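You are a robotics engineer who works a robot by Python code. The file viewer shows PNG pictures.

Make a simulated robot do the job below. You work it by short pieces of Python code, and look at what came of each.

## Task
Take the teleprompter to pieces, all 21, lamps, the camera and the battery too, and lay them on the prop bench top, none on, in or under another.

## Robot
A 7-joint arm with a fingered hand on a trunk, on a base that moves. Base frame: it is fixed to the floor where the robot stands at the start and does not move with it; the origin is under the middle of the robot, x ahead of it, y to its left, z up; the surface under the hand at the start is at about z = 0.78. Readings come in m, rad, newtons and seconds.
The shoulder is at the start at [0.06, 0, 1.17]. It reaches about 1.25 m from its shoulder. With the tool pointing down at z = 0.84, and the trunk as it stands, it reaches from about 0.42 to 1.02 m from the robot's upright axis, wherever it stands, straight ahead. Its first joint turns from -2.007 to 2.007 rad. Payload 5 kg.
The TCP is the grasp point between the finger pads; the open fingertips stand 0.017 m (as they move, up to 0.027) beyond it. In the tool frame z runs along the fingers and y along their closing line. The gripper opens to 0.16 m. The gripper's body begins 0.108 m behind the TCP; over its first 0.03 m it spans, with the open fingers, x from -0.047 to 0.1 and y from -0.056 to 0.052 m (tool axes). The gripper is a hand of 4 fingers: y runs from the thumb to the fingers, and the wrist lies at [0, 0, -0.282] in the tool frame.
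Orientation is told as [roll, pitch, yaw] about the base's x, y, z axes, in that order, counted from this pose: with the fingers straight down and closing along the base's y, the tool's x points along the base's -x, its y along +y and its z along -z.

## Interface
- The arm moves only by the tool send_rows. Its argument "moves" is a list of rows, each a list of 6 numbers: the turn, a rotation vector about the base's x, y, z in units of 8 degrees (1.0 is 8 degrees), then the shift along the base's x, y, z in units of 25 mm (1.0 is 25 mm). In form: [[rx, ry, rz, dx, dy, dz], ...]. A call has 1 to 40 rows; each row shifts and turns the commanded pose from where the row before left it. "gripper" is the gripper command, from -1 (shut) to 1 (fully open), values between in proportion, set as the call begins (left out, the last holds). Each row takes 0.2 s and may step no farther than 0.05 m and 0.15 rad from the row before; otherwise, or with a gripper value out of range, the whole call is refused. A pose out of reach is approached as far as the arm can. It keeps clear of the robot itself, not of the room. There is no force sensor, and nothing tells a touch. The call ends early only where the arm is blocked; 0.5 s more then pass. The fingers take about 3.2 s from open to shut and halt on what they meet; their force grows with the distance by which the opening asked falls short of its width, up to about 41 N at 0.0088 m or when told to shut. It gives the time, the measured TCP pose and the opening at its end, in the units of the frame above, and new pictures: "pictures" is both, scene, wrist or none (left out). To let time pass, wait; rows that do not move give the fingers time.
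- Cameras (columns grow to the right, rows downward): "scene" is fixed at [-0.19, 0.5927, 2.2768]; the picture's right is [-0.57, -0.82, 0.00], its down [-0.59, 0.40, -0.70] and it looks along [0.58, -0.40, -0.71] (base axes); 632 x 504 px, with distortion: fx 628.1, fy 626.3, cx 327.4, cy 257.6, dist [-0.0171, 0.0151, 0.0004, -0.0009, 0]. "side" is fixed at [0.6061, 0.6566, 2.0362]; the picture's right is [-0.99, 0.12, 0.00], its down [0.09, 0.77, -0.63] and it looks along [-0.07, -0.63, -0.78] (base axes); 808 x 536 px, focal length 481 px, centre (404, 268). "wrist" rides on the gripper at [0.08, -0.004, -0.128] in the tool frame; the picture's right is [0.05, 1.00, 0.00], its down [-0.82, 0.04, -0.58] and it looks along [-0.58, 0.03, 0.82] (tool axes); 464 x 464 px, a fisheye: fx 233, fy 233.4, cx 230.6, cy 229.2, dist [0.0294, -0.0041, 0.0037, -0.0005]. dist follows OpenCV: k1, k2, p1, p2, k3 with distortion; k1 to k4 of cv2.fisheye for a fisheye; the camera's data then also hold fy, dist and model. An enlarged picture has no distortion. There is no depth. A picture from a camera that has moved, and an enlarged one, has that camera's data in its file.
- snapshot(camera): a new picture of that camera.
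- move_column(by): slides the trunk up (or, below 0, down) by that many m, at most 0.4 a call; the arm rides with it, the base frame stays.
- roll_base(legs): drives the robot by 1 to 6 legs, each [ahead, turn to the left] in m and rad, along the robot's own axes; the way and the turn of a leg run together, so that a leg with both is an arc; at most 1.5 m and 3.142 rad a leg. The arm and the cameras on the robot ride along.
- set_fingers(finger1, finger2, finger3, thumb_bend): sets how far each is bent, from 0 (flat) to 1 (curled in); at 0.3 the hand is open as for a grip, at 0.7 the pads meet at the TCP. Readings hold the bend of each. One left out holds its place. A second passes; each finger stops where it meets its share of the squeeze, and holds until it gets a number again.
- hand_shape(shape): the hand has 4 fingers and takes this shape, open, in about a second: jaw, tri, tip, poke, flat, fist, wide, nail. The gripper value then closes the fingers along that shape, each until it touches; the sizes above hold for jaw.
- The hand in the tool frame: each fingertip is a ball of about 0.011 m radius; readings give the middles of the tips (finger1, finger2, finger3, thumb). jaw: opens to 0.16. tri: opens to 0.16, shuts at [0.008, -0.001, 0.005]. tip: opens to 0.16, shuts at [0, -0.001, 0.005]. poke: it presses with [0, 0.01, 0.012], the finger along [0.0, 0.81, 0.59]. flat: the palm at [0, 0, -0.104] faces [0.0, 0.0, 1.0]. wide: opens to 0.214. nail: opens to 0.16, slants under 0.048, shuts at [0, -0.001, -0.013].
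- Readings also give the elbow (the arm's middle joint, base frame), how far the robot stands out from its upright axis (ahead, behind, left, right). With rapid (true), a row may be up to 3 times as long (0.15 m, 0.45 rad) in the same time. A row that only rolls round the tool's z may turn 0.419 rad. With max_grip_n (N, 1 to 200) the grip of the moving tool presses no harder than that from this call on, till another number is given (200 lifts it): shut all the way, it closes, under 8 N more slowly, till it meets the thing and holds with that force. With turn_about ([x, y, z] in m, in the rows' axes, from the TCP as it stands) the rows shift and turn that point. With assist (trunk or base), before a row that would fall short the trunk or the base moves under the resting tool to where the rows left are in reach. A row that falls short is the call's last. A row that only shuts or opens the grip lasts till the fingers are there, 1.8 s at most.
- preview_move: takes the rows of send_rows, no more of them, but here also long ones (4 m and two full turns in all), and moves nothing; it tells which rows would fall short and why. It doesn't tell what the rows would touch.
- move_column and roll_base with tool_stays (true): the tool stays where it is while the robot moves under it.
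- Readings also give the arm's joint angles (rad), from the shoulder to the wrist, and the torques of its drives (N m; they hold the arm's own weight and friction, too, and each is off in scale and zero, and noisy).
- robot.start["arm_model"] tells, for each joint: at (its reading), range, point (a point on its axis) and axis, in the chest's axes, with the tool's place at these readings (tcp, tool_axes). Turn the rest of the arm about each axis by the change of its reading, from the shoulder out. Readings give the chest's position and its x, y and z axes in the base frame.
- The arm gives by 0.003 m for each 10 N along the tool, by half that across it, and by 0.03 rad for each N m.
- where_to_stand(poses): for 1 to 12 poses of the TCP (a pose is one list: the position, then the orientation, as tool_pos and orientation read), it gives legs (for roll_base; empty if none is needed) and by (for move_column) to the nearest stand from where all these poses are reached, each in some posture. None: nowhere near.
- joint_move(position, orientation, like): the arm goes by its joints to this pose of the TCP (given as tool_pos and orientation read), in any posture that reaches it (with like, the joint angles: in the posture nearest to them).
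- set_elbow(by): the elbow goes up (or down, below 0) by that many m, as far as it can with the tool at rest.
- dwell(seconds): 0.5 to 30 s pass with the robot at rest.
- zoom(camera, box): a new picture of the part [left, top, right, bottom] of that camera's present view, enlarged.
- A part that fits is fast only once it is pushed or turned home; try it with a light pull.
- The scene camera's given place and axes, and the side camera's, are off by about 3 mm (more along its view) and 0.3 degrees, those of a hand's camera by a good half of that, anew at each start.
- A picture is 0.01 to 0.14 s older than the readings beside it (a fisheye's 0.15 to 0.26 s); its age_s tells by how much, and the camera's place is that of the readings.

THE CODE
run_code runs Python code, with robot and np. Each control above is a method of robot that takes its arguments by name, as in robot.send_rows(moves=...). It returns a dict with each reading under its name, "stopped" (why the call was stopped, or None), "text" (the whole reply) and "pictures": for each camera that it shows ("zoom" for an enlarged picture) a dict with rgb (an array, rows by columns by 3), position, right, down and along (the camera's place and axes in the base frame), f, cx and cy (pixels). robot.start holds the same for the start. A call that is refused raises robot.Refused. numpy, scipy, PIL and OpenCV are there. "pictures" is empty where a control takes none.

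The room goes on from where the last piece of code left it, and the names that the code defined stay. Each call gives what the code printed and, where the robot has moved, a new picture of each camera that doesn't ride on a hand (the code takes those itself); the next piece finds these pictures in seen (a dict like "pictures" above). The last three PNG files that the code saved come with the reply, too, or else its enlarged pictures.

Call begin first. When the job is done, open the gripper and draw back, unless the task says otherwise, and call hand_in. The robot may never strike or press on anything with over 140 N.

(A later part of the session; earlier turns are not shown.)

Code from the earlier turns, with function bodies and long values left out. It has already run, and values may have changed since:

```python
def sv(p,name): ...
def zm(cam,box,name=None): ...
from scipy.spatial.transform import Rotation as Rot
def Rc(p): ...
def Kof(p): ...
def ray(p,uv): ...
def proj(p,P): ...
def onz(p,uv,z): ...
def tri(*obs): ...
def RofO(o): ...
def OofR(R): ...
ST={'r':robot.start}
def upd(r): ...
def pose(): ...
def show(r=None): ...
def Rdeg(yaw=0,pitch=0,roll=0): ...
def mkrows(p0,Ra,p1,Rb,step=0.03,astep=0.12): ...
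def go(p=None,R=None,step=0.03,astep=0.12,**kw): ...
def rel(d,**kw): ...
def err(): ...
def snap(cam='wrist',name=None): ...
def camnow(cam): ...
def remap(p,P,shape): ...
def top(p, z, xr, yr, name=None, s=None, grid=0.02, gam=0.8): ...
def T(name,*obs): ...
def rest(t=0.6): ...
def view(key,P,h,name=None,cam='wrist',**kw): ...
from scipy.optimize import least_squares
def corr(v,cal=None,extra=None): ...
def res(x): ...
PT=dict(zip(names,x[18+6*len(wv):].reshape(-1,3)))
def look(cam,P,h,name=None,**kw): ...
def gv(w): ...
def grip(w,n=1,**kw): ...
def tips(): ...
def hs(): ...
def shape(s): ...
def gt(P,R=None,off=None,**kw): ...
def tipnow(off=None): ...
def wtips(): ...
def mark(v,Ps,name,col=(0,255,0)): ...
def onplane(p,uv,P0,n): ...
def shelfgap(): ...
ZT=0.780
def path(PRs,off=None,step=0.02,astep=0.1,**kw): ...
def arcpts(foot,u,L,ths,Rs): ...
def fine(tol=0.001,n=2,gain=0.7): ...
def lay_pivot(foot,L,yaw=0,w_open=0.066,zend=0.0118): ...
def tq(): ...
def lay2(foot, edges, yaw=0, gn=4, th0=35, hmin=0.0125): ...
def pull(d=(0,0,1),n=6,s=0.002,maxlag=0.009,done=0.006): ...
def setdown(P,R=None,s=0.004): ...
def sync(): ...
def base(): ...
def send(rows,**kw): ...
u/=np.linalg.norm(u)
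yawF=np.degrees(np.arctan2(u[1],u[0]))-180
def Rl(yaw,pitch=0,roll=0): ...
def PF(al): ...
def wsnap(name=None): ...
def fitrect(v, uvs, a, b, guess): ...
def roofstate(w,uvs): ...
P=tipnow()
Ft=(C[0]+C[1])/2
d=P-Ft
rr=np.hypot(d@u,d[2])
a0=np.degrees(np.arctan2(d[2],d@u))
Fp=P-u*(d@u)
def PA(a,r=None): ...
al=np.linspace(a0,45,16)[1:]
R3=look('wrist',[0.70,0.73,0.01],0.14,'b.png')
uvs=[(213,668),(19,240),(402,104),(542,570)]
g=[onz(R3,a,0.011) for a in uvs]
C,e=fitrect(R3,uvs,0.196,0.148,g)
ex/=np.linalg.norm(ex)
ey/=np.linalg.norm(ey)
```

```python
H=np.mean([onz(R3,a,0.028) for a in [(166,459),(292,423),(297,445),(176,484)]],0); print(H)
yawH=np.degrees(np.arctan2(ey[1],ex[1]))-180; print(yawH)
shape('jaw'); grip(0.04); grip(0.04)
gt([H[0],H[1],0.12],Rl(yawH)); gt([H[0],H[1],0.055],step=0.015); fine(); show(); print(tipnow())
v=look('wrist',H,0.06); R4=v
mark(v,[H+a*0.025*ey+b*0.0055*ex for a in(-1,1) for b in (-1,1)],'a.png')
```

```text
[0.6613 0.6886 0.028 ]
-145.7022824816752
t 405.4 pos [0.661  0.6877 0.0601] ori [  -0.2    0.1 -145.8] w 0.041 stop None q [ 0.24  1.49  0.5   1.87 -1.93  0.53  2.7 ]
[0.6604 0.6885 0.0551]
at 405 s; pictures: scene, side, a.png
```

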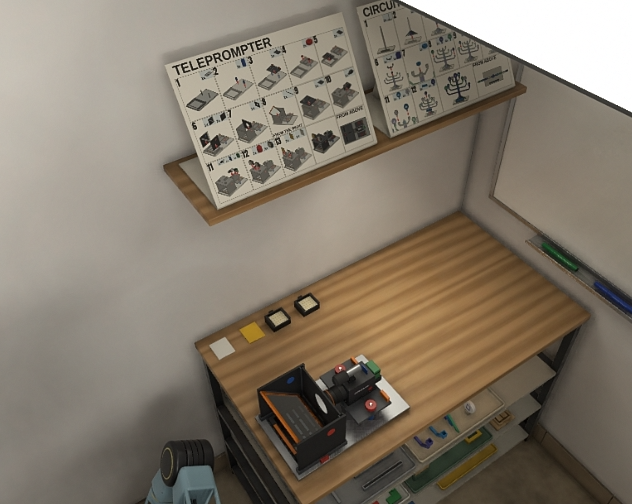

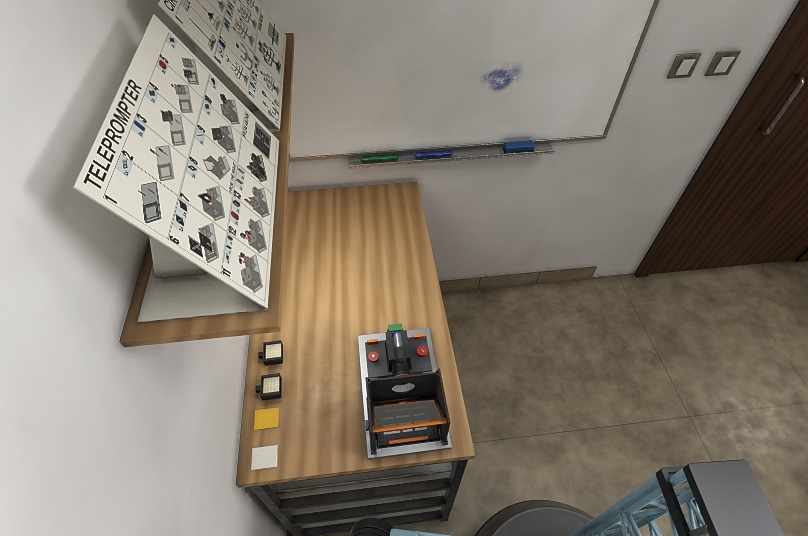

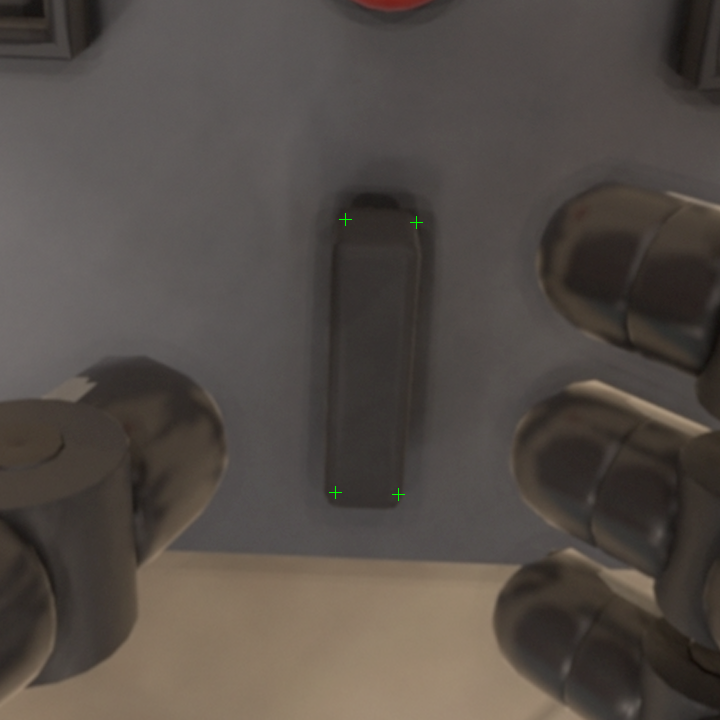

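```python
Hc=np.array([T('h',(R3,a),(R4,b)) for a,b in zip([(166,459),(292,423),(297,445),(176,484)],[(400,508),(420,245),(335,241),(326,505)])]); H=Hc.mean(0); print(H)
gt([H[0],H[1],0.0255],step=0.008); fine(); print(wtips())
send([[0]*6],gripper=-1,max_grip_n=20); rest(1.0); hs(); t0=tq(); PH0=tipnow()
rel([0,0,0.02],step=0.005); rest(1.0); hs(); print(t0,tq())
v=look('wrist',tipnow(),0.11,'a.png'); w=wsnap('b.png')
```

```text
h [0.6357 0.6672 0.0135] [0.005, 0.005]
h [0.679  0.6942 0.0078] [0.0043, 0.0043]
h [0.6831 0.7105 0.056 ] [0.0012, 0.0012]
h [0.6463 0.6846 0.0512] [0.0024, 0.0024]
[0.661  0.6891 0.0321]
[[0.7049 0.6796 0.0259]
 [0.6798 0.6645 0.0264]
 [0.654  0.6477 0.0257]
 [0.6445 0.7168 0.0281]]
w 0.0114 bend [0.7, 0.69, 0.69, 0.66] tips [[0.0305, 0.0107, 0.0067], [0.0009, 0.0136, 0.0064], [-0.0298, 0.0133, 0.0057], [-0.0005, -0.0192, 0.0035]]
w 0.0092 bend [0.71, 0.68, 0.7, 0.67] tips [[0.0302, 0.0068, 0.0049], [0.0009, 0.0136, 0.0064], [-0.0295, 0.0117, 0.0062], [0.0004, -0.0183, 0.0027]]
[ -0.14 -38.19   8.13   1.4    0.14  -0.79   0.14] [  0.91 -41.88   8.84   0.15  -0.13  -0.32   0.04]
at 413 s; pictures: scene, side, a.png, b.png
```

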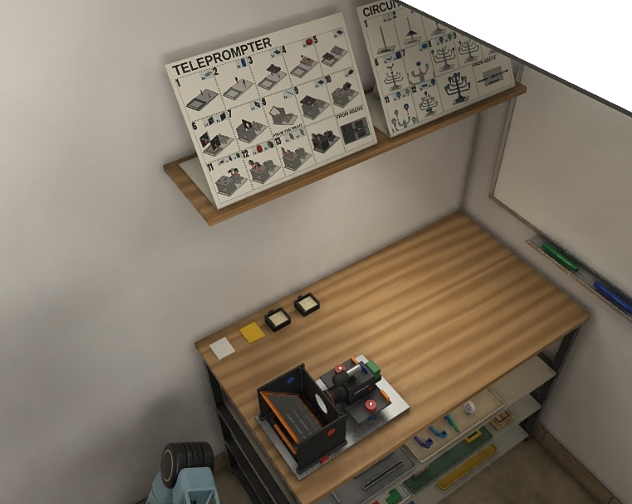

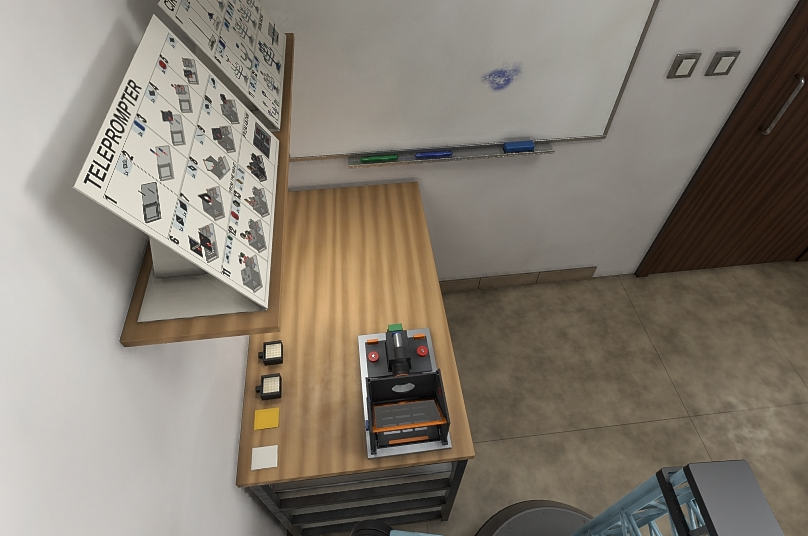

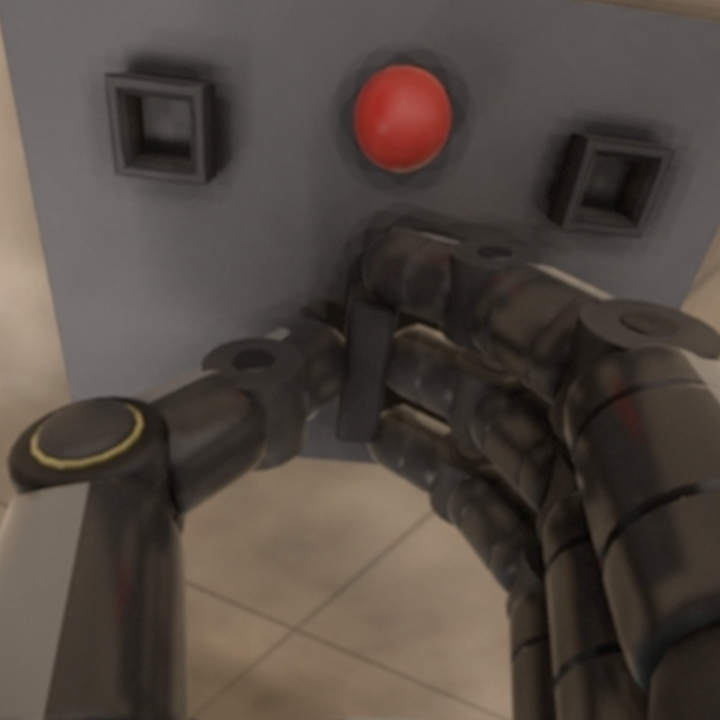

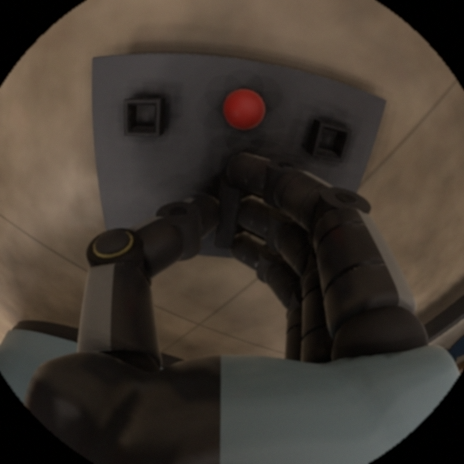

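```python
def pnp(obs,x0):
    # obs: list of (view,uv,model point)
    f=lambda x:np.concatenate([proj(v,Rot.from_rotvec(x[:3]).apply(m)+x[3:])[0]-uv for v,uv,m in obs])
    s=least_squares(f,x0); return Rot.from_rotvec(s.x[:3]).as_matrix(),s.x[3:],np.abs(s.fun).reshape(-1,2).max(1)
# roof frame: origin at the middle of the top face, Y to the front, Z up, X=YxZ
R_=np.stack([np.cross(ey,[0,0,1]),ey,[0,0,1]],1); U_,_,V_=np.linalg.svd(R_); R_=U_@V_
x0=np.r_[Rot.from_matrix(R_).as_rotvec(),H+0.025*ey]
ob=[(w,(93,57),(-0.098,0.074,0)),(w,(386,99),(0.098,0.074,0)),(v,(107,73),(-0.069,0.047,0.012)),(v,(206,82),(-0.047,0.047,0.012)),(v,(207,183),(-0.047,0.025,0.012)),(v,(116,173),(-0.069,0.025,0.012)),
(v,(589,138),(0.047,0.047,0.012)),(v,(673,148),(0.069,0.047,0.012)),(v,(640,235),(0.069,0.025,0.012)),(v,(561,228),(0.047,0.025,0.012))]
Rr,pr,e=pnp(ob,x0); p,R=pose(); print(e.round(1),pr,Rot.from_matrix(Rr).as_euler('xyz',degrees=True),R.T@(pr-p))
w1=w
rel([0,0,0.03]); rel([0.03,0,0]); rel([-0.06,0,0]); rel([0.03,0,0]); rel([0,0.04,0]); rel([0,-0.04,0]); rest(3.0); hs()
w=wsnap('b.png')
```

```text
[0.9 2.8 1.2 3.1 0.6 1.2 0.7 1.  0.3 2.3] [0.6784 0.6996 0.0301] [ -2.0969   1.8456 -60.589 ] [0.0211 0.0006 0.0197]
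w 0.0087 bend [0.71, 0.69, 0.7, 0.67] tips [[0.0301, 0.0075, 0.0058], [0.0009, 0.0136, 0.0064], [-0.0293, 0.0114, 0.0058], [0.0004, -0.0183, 0.0027]]
at 421 s; pictures: scene, side, b.png
```

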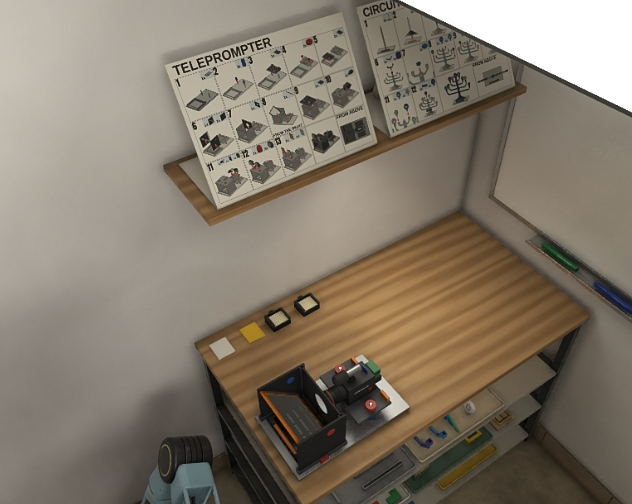

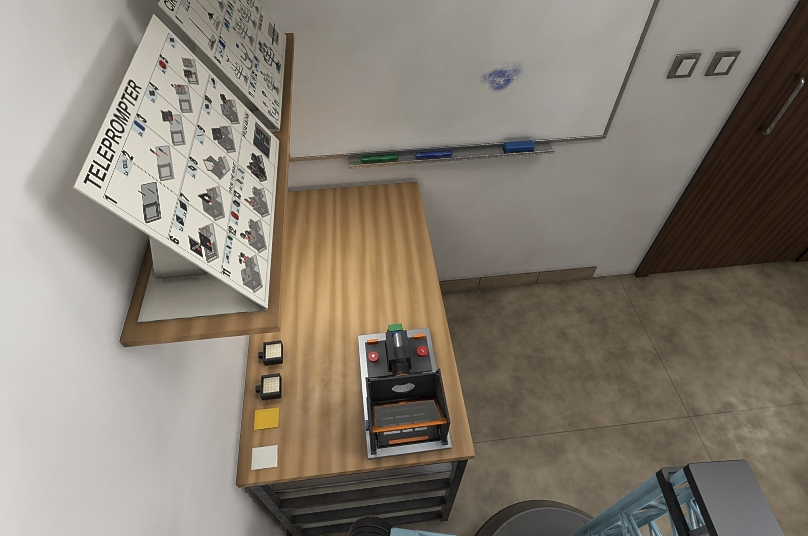

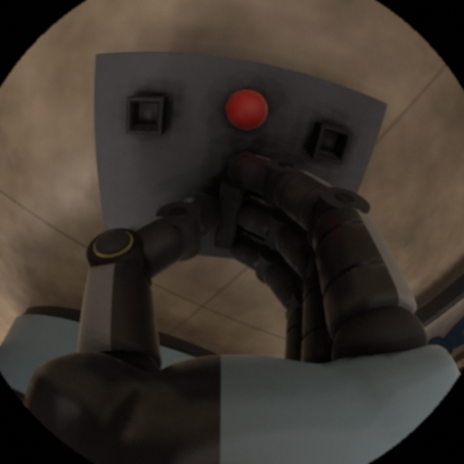

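```python
gt(PH0+[0,0,0.003],step=0.01); gt(PH0,step=0.002); rest(0.5); grip(0.04); grip(0.04); rest(0.5)
rel([0,0,0.03]); rest(); v=look('wrist',H,0.11,'a.png'); w=wsnap('b.png')
```

```text
at 427 s; pictures: scene, side, a.png, b.png
```

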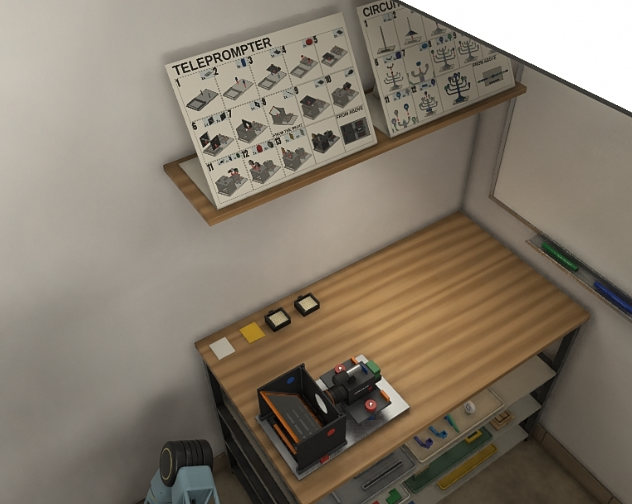

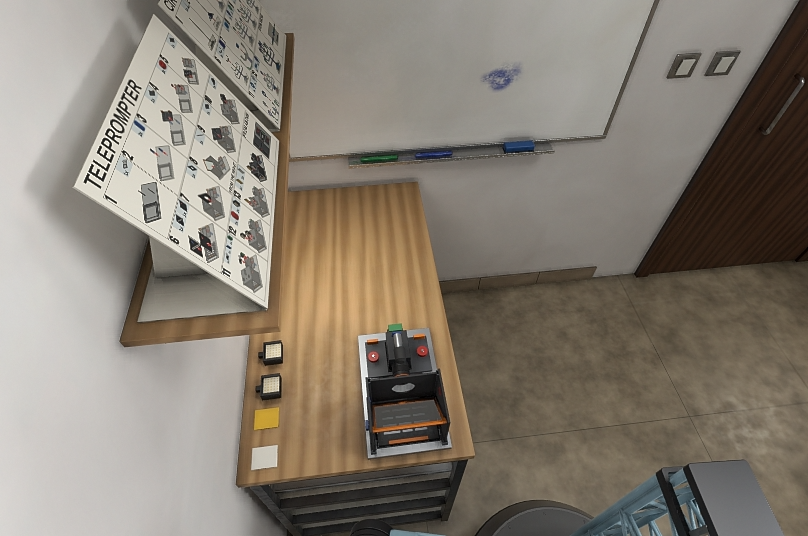

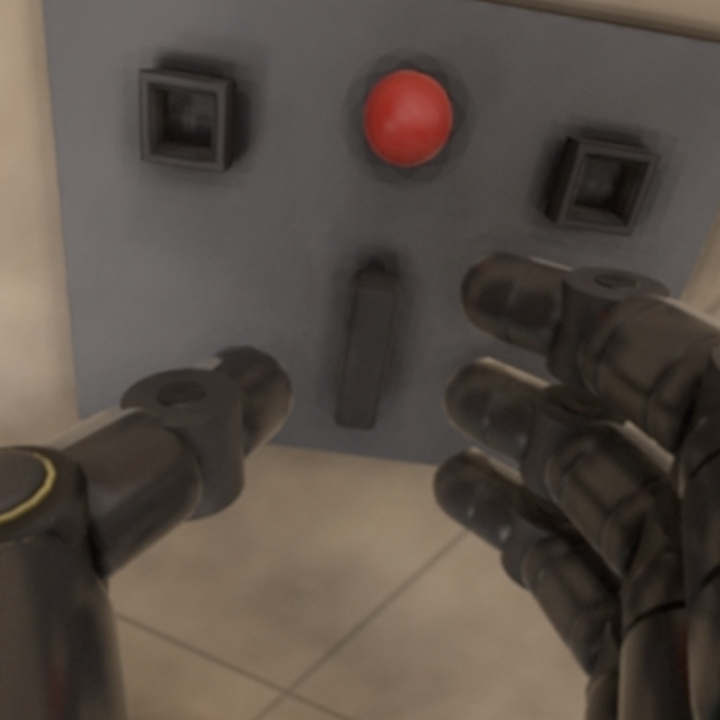

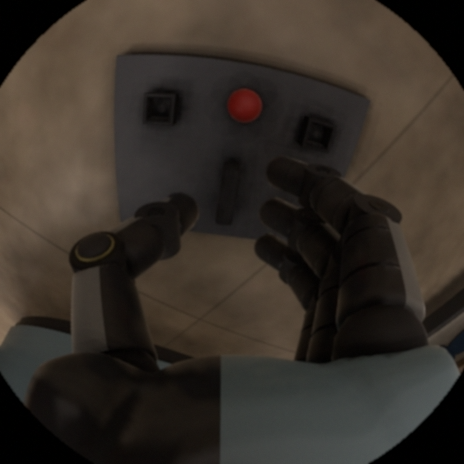

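```python
ob=[(w,(116,55),(-0.098,0.074,0)),(w,(371,100),(0.098,0.074,0)),(v,(139,69),(-0.069,0.047,0.012)),(v,(227,79),(-0.047,0.047,0.012)),(v,(224,171),(-0.047,0.025,0.012)),(v,(141,160),(-0.069,0.025,0.012)),
(v,(582,141),(0.047,0.047,0.012)),(v,(660,154),(0.069,0.047,0.012)),(v,(630,236),(0.069,0.025,0.012)),(v,(557,226),(0.047,0.025,0.012))]
Rr,pr,e=pnp(ob,x0); print(e.round(1),pr,Rot.from_matrix(Rr).as_euler('xyz',degrees=True))
for z in (0.028,0.032,0.036): print(z,[(Rr.T@(onz(v,a,z)-pr)).round(4) for a in [(355,280),(396,284),(374,429),(336,425)]])
yawH=Rot.from_matrix(Rr).as_euler('xyz',degrees=True)[2]-90
shape('tip'); grip(0.035); grip(0.035)
Pg=pr+Rr@[0,-0.014,0]; Pg[2]=0.0255
gt(Pg+[0,0,0.02],Rl(yawH)); gt(Pg,step=0.006); fine(); print(tipnow(),Pg)
send([[0]*6],gripper=-1,max_grip_n=22); rest(1.0); hs(); PH0=tipnow()
rel([0,0,0.02],step=0.005); rest(1.0); hs(); w1=wsnap('a.png')
rel([0,0,0.03]); rel([0.03,0,0]); rel([-0.06,0,0]); rel([0.03,0,0]); rel([0,0.04,0]); rel([0,-0.04,0]); rest(8.0); hs()
w=wsnap('b.png'); show()
```

```text
[0.5 2.  1.2 3.5 1.  1.7 0.9 1.1 1.  2.6] [0.6793 0.7009 0.0123] [ -0.2284   0.7541 -62.1466]
0.028 [array([-0.0071,  0.001 ,  0.0157]), array([0.0048, 0.0016, 0.0158]), array([ 0.0067, -0.0493,  0.0156]), array([-0.0059, -0.0497,  0.0155])]
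0.032 [array([-0.0073,  0.0024,  0.0197]), array([0.0043, 0.003 , 0.0198]), array([ 0.0062, -0.0466,  0.0196]), array([-0.0061, -0.047 ,  0.0195])]
0.036 [array([-0.0075,  0.0038,  0.0237]), array([0.0038, 0.0044, 0.0238]), array([ 0.0057, -0.0439,  0.0236]), array([-0.0063, -0.0444,  0.0235])]
[0.6646 0.6936 0.0238] [0.6669 0.6943 0.0255]
w 0.0128 bend [0.08, 0.66, 0.07, 0.69] tips [[0.0301, 0.1175, -0.0094], [-0.0002, 0.0196, 0.0051], [-0.0305, 0.1184, -0.0094], [-0.0003, -0.0118, 0.0032]]
w 0.0115 bend [0.26, 0.66, 0.24, 0.7] tips [[0.0299, 0.0947, 0.004], [-0.0002, 0.0196, 0.0051], [-0.0298, 0.0985, 0.0042], [-0.0003, -0.0118, 0.0032]]
w 0.0115 bend [0.27, 0.66, 0.24, 0.7] tips [[0.0299, 0.0947, 0.004], [-0.0002, 0.0196, 0.0051], [-0.0298, 0.0985, 0.0042], [-0.0003, -0.0118, 0.0032]]
t 452.9 pos [0.67   0.6928 0.0801] ori [   0.3    0.1 -152.1] w 0.0115 stop None q [ 0.29  1.44  0.57  1.92 -1.87  0.6   2.75]
at 453 s; pictures: scene, side, a.png, b.png
```

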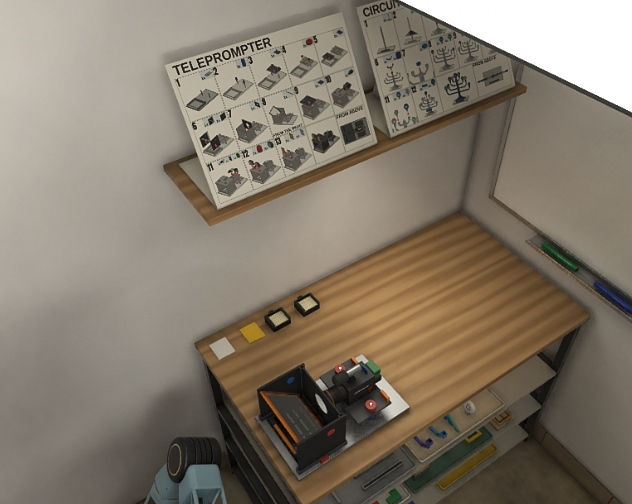

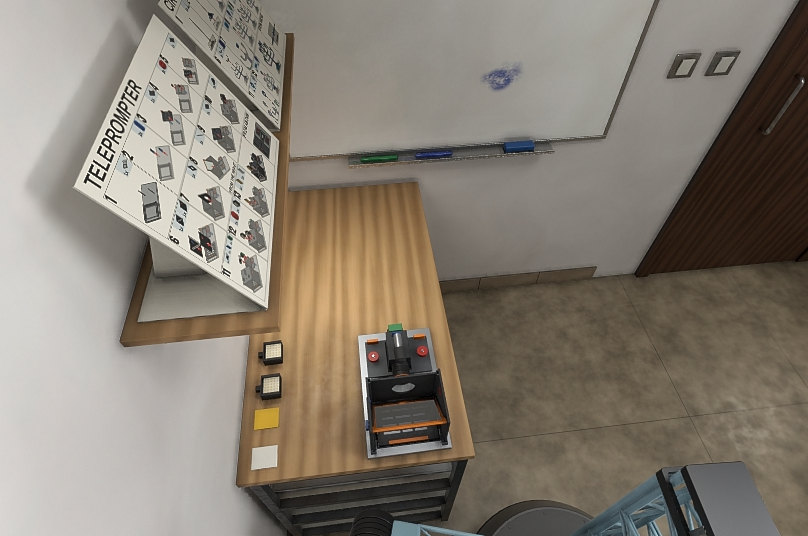

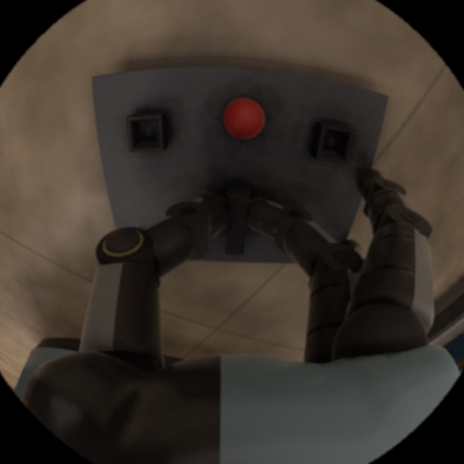

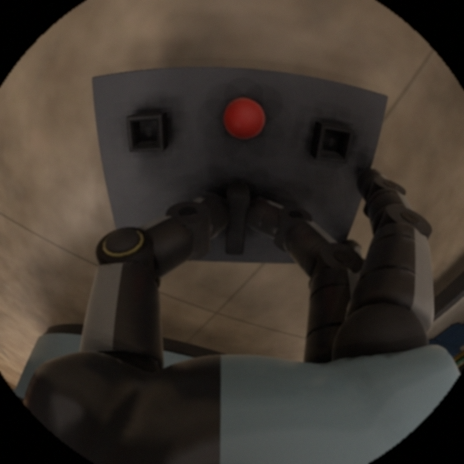

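```python
def held(lo,hi):
    w_=ST['r']['gripper_width']
    if not lo<w_<hi: raise RuntimeError('grip lost? %.4f'%w_)
gt([0.68,0.66,0.10],Rl(-90),astep=0.08); show(); held(0.007,0.015)
r=upd(robot.move_column(by=0.40)); sync(); show(); print([l for l in r['text'].split('\n') if 'reach' in l]); held(0.007,0.015)
gt([0.66,0.62,0.75],Rl(-90),step=0.025); show(); print(ST['r']['elbow']); held(0.007,0.015)
gt([0.62,0.58,1.04],Rl(-90),step=0.025); rest(); show(); print(ST['r']['elbow'],ST['r']['chest position']); held(0.007,0.015)
w=wsnap('b.png')
```

```text
t 456.0 pos [0.6817 0.6573 0.1036] ori [  0.   -0.1 -90.1] w 0.0116 stop None q [ 0.15  1.3   0.36  1.94 -1.79  0.36  1.7 ]
t 461.7 pos [0.6829 0.6584 0.5031] ori [  0.1  -0.1 -90.4] w 0.0116 stop None q [ 0.15  1.29  0.36  1.94 -1.78  0.36  1.7 ]
[]
t 464.3 pos [0.6578 0.6215 0.757 ] ori [  0.5   0.1 -89.7] w 0.0116 stop None q [ 0.41  0.81  0.61  2.25 -1.21  0.45  1.14]
[0.526, 0.4378, 1.4453]
t 467.8 pos [0.6176 0.5821 1.0478] ori [  0.2   0.3 -89.7] w 0.0115 stop None q [ 1.21  0.33  1.41  2.26 -0.43  0.87  0.42]
[0.2648, 0.4406, 1.5937] [0.1135, 0.5938, 1.1245]
at 468 s; pictures: scene, side, b.png
```

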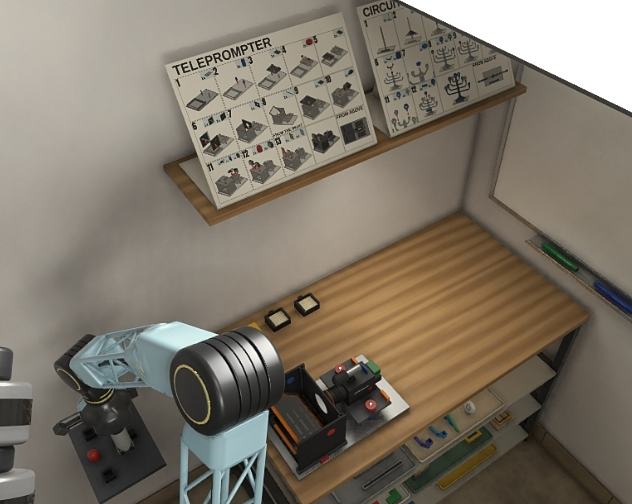

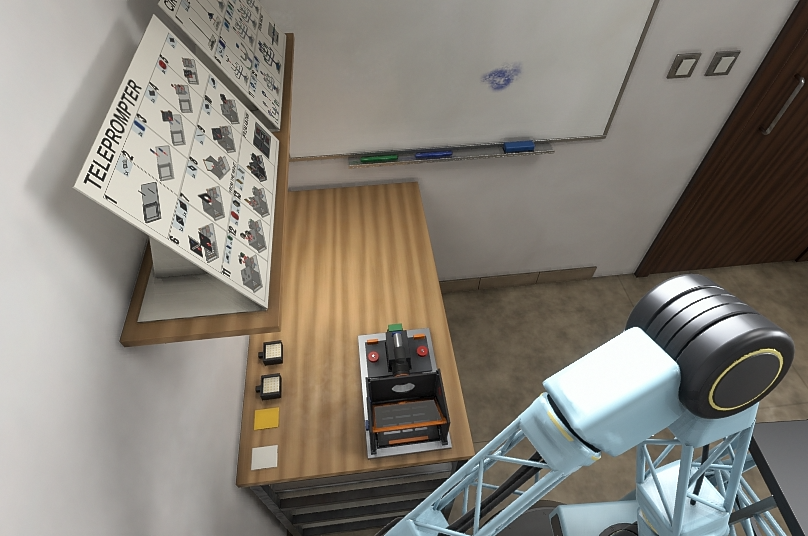

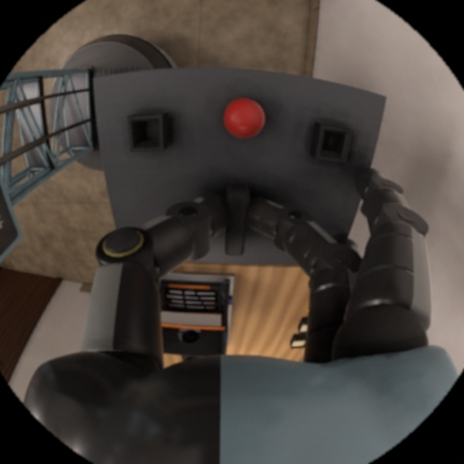

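```python
p,R=pose()
ob=[(w,(92,77),(-0.098,0.074,0)),(w,(385,96),(0.098,0.074,0)),(w,(127,116),(-0.069,0.047,0.012)),(w,(130,152),(-0.069,0.025,0.012)),(w,(353,131),(0.069,0.047,0.012)),(w,(345,162),(0.069,0.025,0.012)),(w,(160,112),(-0.047,0.047,0.012)),(w,(322,126),(0.047,0.047,0.012))]
Rr,pr,e=pnp(ob,np.r_[0,0,0,p+[0,0.014,-0.018]]); print(e.round(1),pr-p,Rot.from_matrix(Rr).as_euler('xyz',degrees=True))
R_th=R.T@Rr; p_th=R.T@(pr-p)
def roofgo(c,yaw,**kw):
    Rt=Rot.from_euler('z',yaw,degrees=True).as_matrix()@R_th.T; return go(np.array(c)-Rt@p_th,Rt,**kw)
roofgo([0.72,0.52,0.90],0,step=0.02); roofgo([0.76,0.46,0.88],90,step=0.02,astep=0.08); held(0.007,0.015); show(); print(ST['r']['elbow'],shelfgap())
roofgo([0.775,0.165,0.85],90,step=0.02); rest(); held(0.007,0.015); show(); print(ST['r']['elbow'],shelfgap())
w=wsnap('b.png')
```

```text
[0.7 1.8 0.6 1.2 1.  0.4 1.8 1.8] [ 0.0052  0.0159 -0.0204] [-0.9009  0.6569  0.0527]
t 474.5 pos [0.774  0.4539 0.9009] ori [0.9 1.4 0.3] w 0.0115 stop None q [ 0.99  0.99  1.19  1.91 -1.05  1.09 -0.97]
[0.4182, 0.2416, 1.3853] 0.205
t 478.6 pos [0.7905 0.1576 0.8737] ori [0.9 1.4 0.2] w 0.0116 stop None q [ 1.19  1.17  1.13  1.5  -1.08  1.22 -1.51]
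[0.3597, 0.1601, 1.3056] 0.206
at 479 s; pictures: scene, side, b.png
```

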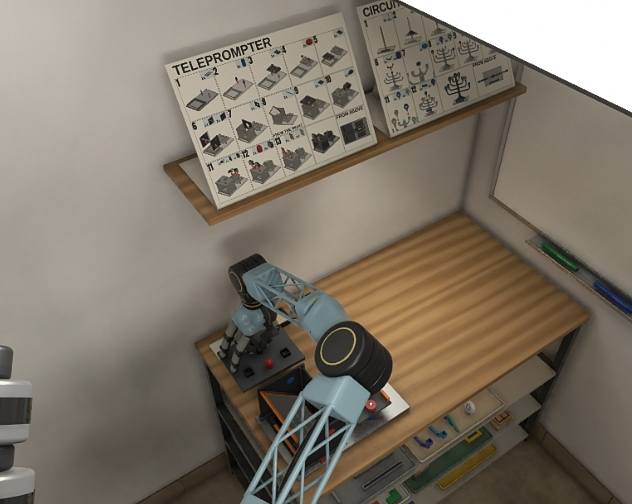

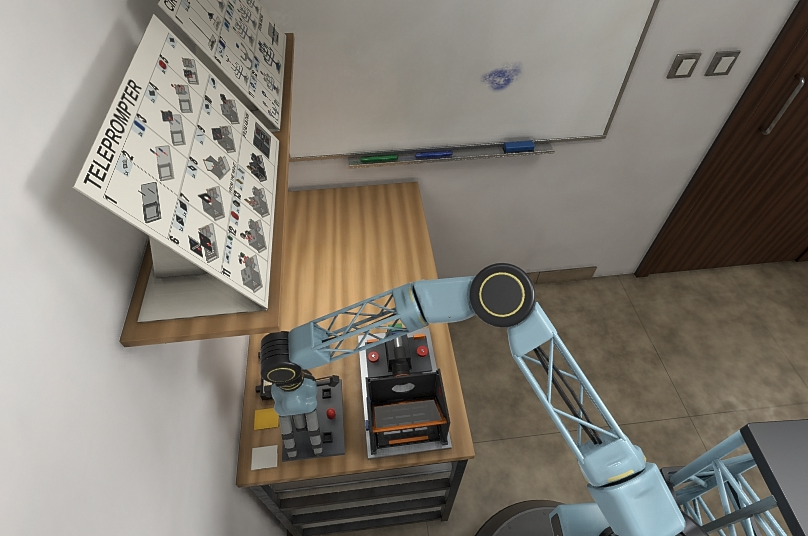

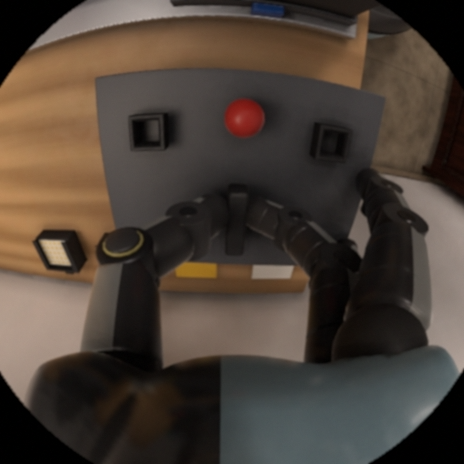

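```python
P=tipnow(); setdown([P[0],P[1],ZT+0.0238]); rel([0,0,-0.001]); rest(0.5); print(tipnow(),tq())
grip(0.02); grip(0.04); rest(0.5); rel([0,0,0.06],step=0.015); rest()
RV=look('wrist',[0.775,0.165,0.792],0.13,'a.png')
gt([0.74,0.45,0.92],Rl(0)); gt([0.60,0.56,1.06],Rl(0)); print(ST['r']['elbow'],base(),ST['r']['stands out'])
```

```text
target [0.7904 0.1567 0.8038] now [0.7909 0.1576 0.807 ] [-44.68  -7.31]
[0.7907 0.1576 0.8069] [  0.89 -41.56  12.42  -5.79   0.4   -0.06  -0.03]
[0.2639, 0.2965, 1.5237] [ 0.1148  0.593  -0.059 ] [0.553, 0.31, 0.35, 0.377]
at 495 s; pictures: scene, side, a.png
```

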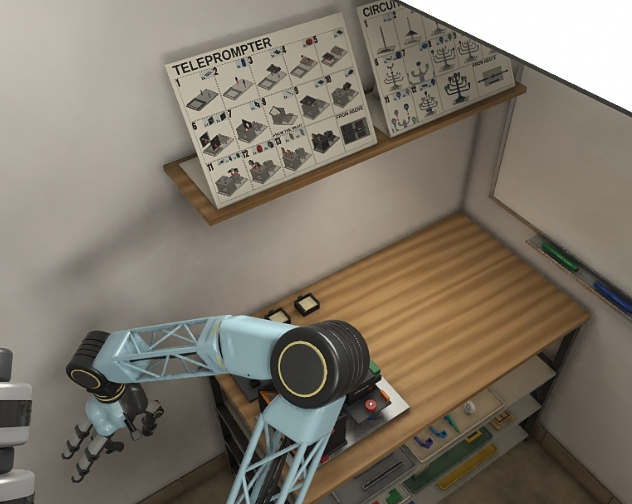

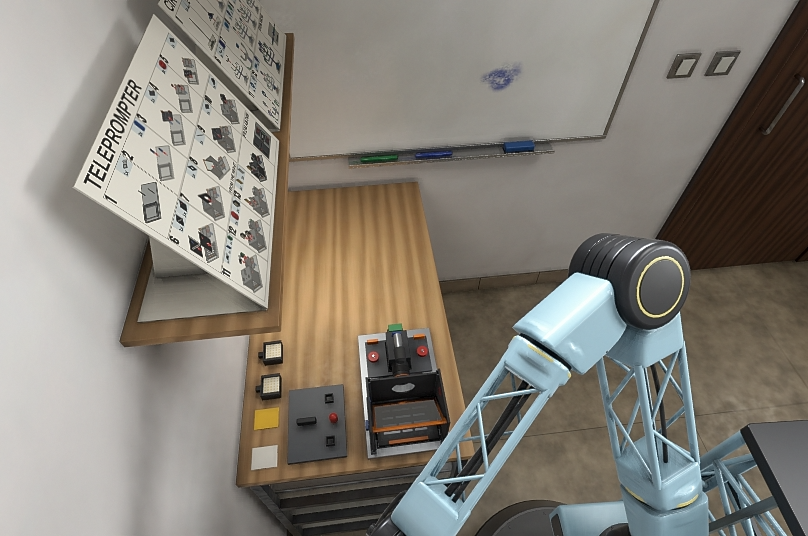

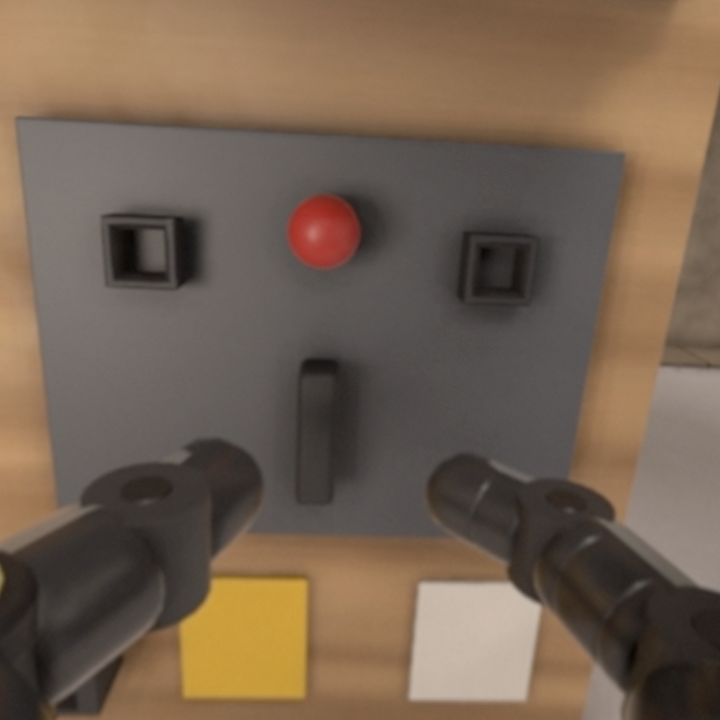

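```python
def roll(legs):
    r=upd(robot.roll_base(legs=legs)); sync(); print(r['stopped'],base()); 
    if r['stopped']: raise RuntimeError(r['text'])
def wrap(a): return (a+np.pi)%(2*np.pi)-np.pi
roll([[-0.42,0]])
b=base(); c,s=np.cos(b[2]),np.sin(b[2])
r=upd(robot.joint_move(position=[b[0]+0.52*c,b[1]+0.52*s,1.08],orientation=[0,0,float(b[2])],like=[0.1,0.25,0.1,2.1,0,0.8,-1.5])); sync(); show(); print(ST['r']['elbow'],ST['r']['chest position'])
b=base(); tg=np.array([-0.32,-0.08]); d=tg-b[:2]; roll([[0,float(wrap(np.arctan2(d[1],d[0])-b[2]))]])
b=base(); roll([[float(np.linalg.norm(tg-b[:2])),0]])
b=base(); roll([[0,float(wrap(0-b[2]))]])
```

```text
None [-0.3175  0.6165 -0.06  ]
t 503.8 pos [0.2014 0.5846 1.0803] ori [-0.2 -0.1 -3.3] w 0.0402 stop None q [ 0.27  0.07  0.27  2.19 -0.03  0.88 -1.55]
[-0.1836, 0.6014, 1.6247] [-0.3163, 0.6177, 1.1234]
None [-0.3171  0.6116 -1.596 ]
stopped in leg 1: the robot was blocked (the scanner: something stands in the base's way); the commanded pose is now the measured one [-0.3316 -0.0294 -1.601 ]
Traceback (most recent call last):
  File "code58", line 10, in <module>
    b=base(); roll([[float(np.linalg.norm(tg-b[:2])),0]])
              ~~~~^^^^^^^^^^^^^^^^^^^^^^^^^^^^^^^^^^^^^^^
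  File "code58", line 4, in roll
    if r['stopped']: raise RuntimeError(r['text'])
                     ^^^^^^^^^^^^^^^^^^^^^^^^^^^^^
RuntimeError: clock: 516.2
tool_pos: [-0.3517, -0.5446, 1.0802]
orientation: [0.003, -0.004, -1.609]
gripper_width: 0.0402
shape: tip
bend: [0.02, 0.6, 0.01, 0.6]
fingertips: [[0.0297, 0.125, -0.0151], [0.0001, 0.0311, 0.0052], [-0.0301, 0.1254, -0.0143], [0.0001, -0.0333, 0.0041]]
joint angles: [0.272, 0.065, 0.272, 2.196, -0.019, 0.88, -1.55]
joint torques: [0.71, -19.6, -0.2, -15.1, 0.02, -0.28, -0.03]
elbow: [-0.3439, -0.1598, 1.6216]
trunk travel left (down, up): [-0.48, 0.51]
robot x, y, heading: [-0.3316, -0.0294, -1.601]
stands out: [0.571, 0.31, 0.35, 0.35]
chest position: [-0.3339, -0.0257, 1.1253]
chest axes: [[-0.0311, -0.9995, 0.0], [0.9995, -0.0311, 0.0007], [-0.0007, 0.0, 1.0]]
stopped in leg 1: the robot was blocked (the scanner: something stands in the base's way); the commanded pose is now the measured one
at 516 s; pictures: scene, side
```

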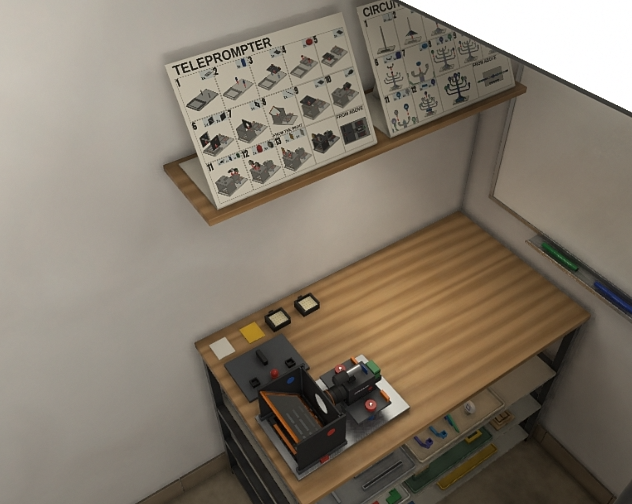

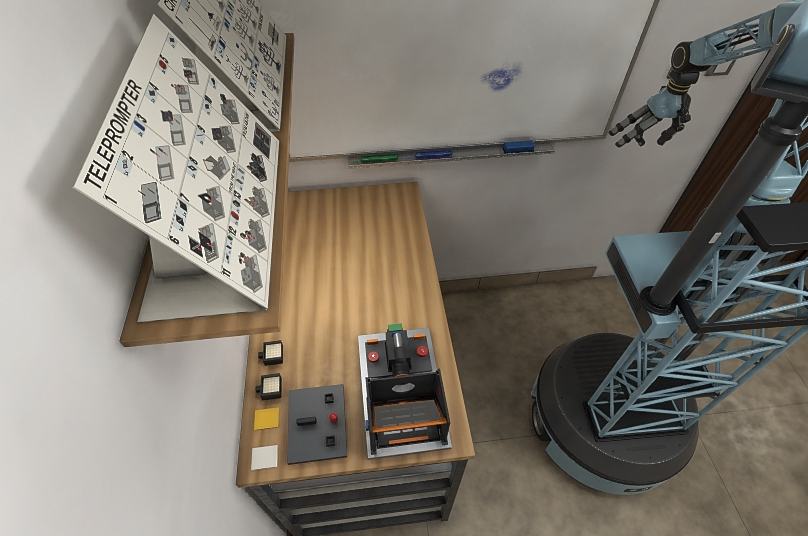

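```python
b=base(); roll([[0,float(wrap(0-b[2]))]])
b=base(); roll([[float(-0.02-b[0]),0]])
r=upd(robot.move_column(by=0.04)); rest(); sync(); show(); print(ST['r']['chest position'],base())
gt([0.55,-0.05,1.06],Rl(-90)); gt([0.54,-0.06,1.005]); rest(); 
v=look('wrist',[0.54,0.0,0.86],0.12); mark(v,[PT[k] for k in ['bolt+x','bolt-x','sledF-x','sledF+x','baseB-x','baseB+x','camB+x','camB-x','camF+x','camF-x']],'a.png')
```

```text
None [-0.3317 -0.0276  0.028 ]
None [-0.0189 -0.0151  0.03  ]
t 524.8 pos [ 0.4991 -0.0041  1.1199] ori [ 0.1 -0.2  1.3] w 0.0402 stop None q [ 0.27  0.06  0.27  2.2  -0.02  0.88 -1.55]
[-0.0209, -0.0176, 1.1658] [-0.0194 -0.0151  0.03  ]
at 530 s; pictures: scene, side, a.png
```

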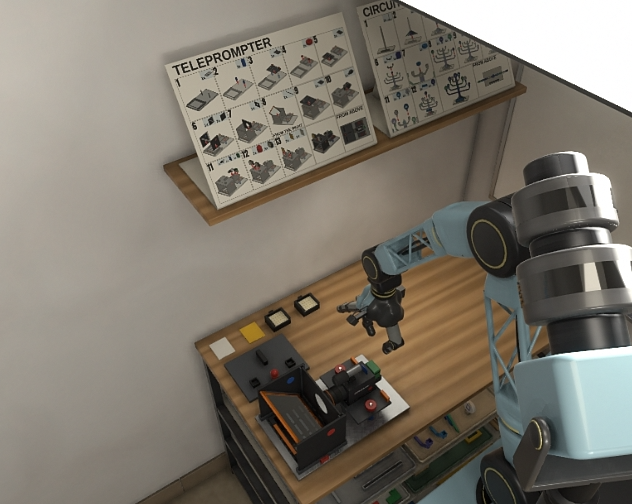

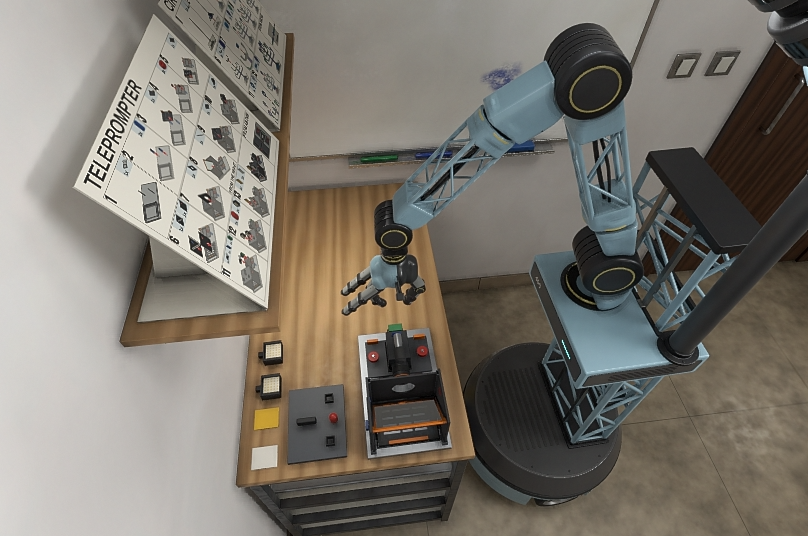

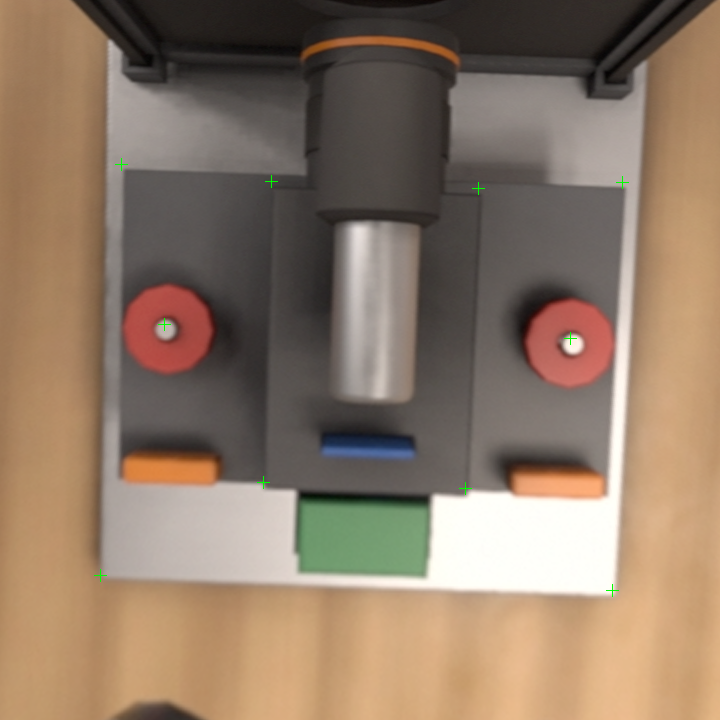

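```python
shape('jaw'); grip(0.033); grip(0.033)
gt([0.66,-0.02,1.02],Rl(-135)); gt([0.735,0.05,0.94],Rl(-180)); gt([0.735,0.163,0.90]); gt([0.733,0.163,0.85],step=0.015); fine(); show(); print(shelfgap(),ST['r']['elbow'])
v=look('wrist',[0.735,0.163,0.80],0.08,'a.png'); w=wsnap('b.png')
```

```text
t 541.7 pos [0.7333 0.1622 0.8549] ori [   0.1   -0.2 -179.8] w 0.0334 stop None q [-0.38  0.84 -0.22  1.65  0.26  0.69  1.62]
0.189 [0.4108, 0.1343, 1.4639]
at 542 s; pictures: scene, side, a.png, b.png
```

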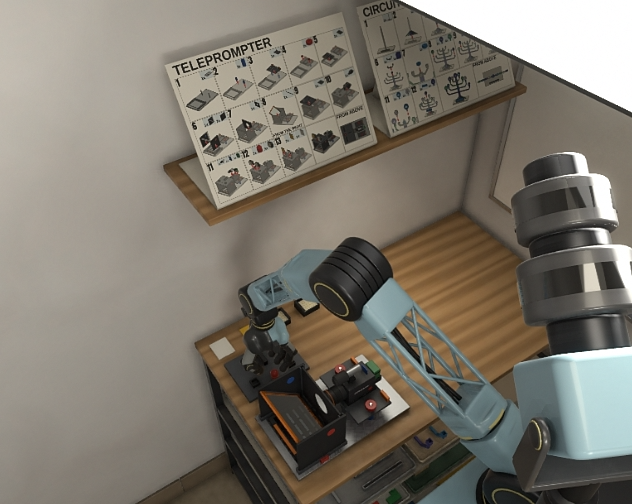

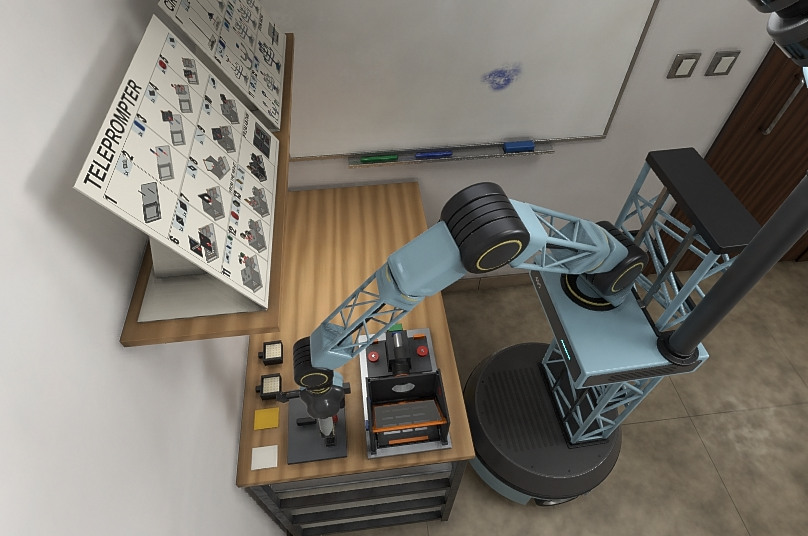

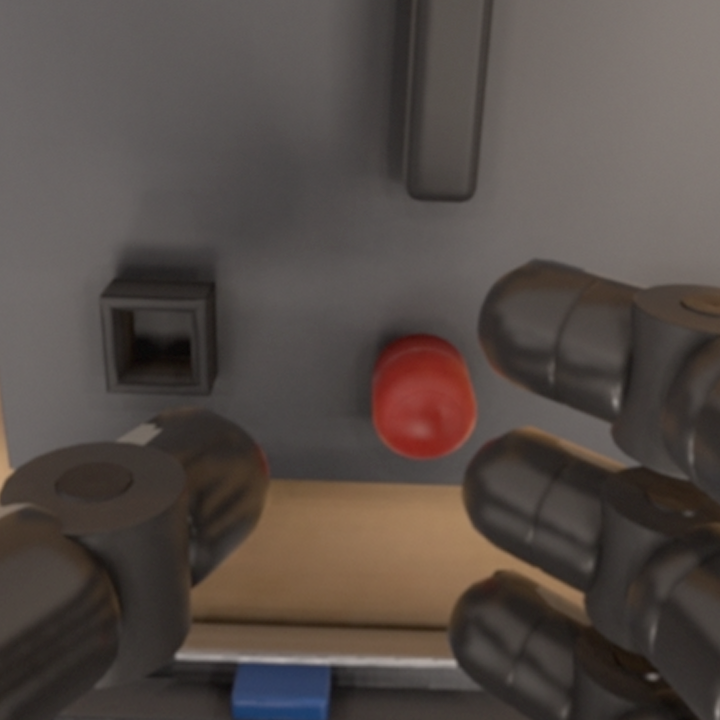

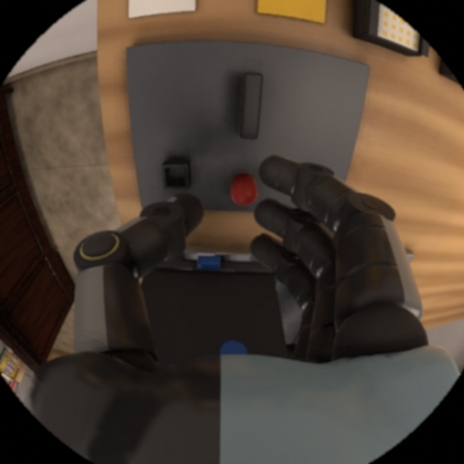

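```python
ob=[(w,(127,47),(0.098,-0.074,0)),(w,(368,66),(-0.098,-0.074,0)),(v,(101,297),(0.069,0.025,0.012)),(v,(209,301),(0.047,0.025,0.012)),(v,(209,395),(0.047,0.047,0.012)),(v,(107,391),(0.069,0.047,0.012))]
Rr,pr,e=pnp(ob,np.r_[0,0,np.pi/2,0.775,0.152,0.792]); print(e.round(1),pr,Rot.from_matrix(Rr).as_euler('xyz',degrees=True)); print(pr+Rr@[0,0.0437,0])
print(onz(v,(420,334),0.792),onz(v,(424,405),0.811),onz(v,(371,400),0.809),onz(v,(477,404),0.809))
print([onz(RV,a,0.792) for a in [(17,117),(624,154)]],onz(RV,(324,232),0.81))
Tc=onz(v,(424,403),0.8095)
gt([Tc[0],Tc[1],0.835],step=0.01); fine(); print(tipnow())
v=look('wrist',[Tc[0],Tc[1],0.805],0.05); mark(v,[[Tc[0]+0.0105,Tc[1],0.792],[Tc[0],Tc[1]+0.0105,0.805],[Tc[0],Tc[1]-0.0105,0.805],[Tc[0],Tc[1],0.818]],'a.png')
```

```text
[1.  0.6 0.7 1.9 0.3 1.1] [0.774  0.1504 0.7913] [ 0.6453 -1.3122 90.0444]
[0.7303 0.1504 0.7918]
[0.7387 0.1508 0.792 ] [0.73   0.1504 0.811 ] [0.7297 0.1616 0.809 ] [0.7298 0.1388 0.809 ]
[array([0.6997, 0.0526, 0.792 ]), array([0.6991, 0.2468, 0.792 ])] [0.728  0.1497 0.81  ]
[0.7291 0.151  0.8329]
at 545 s; pictures: scene, side, a.png
```

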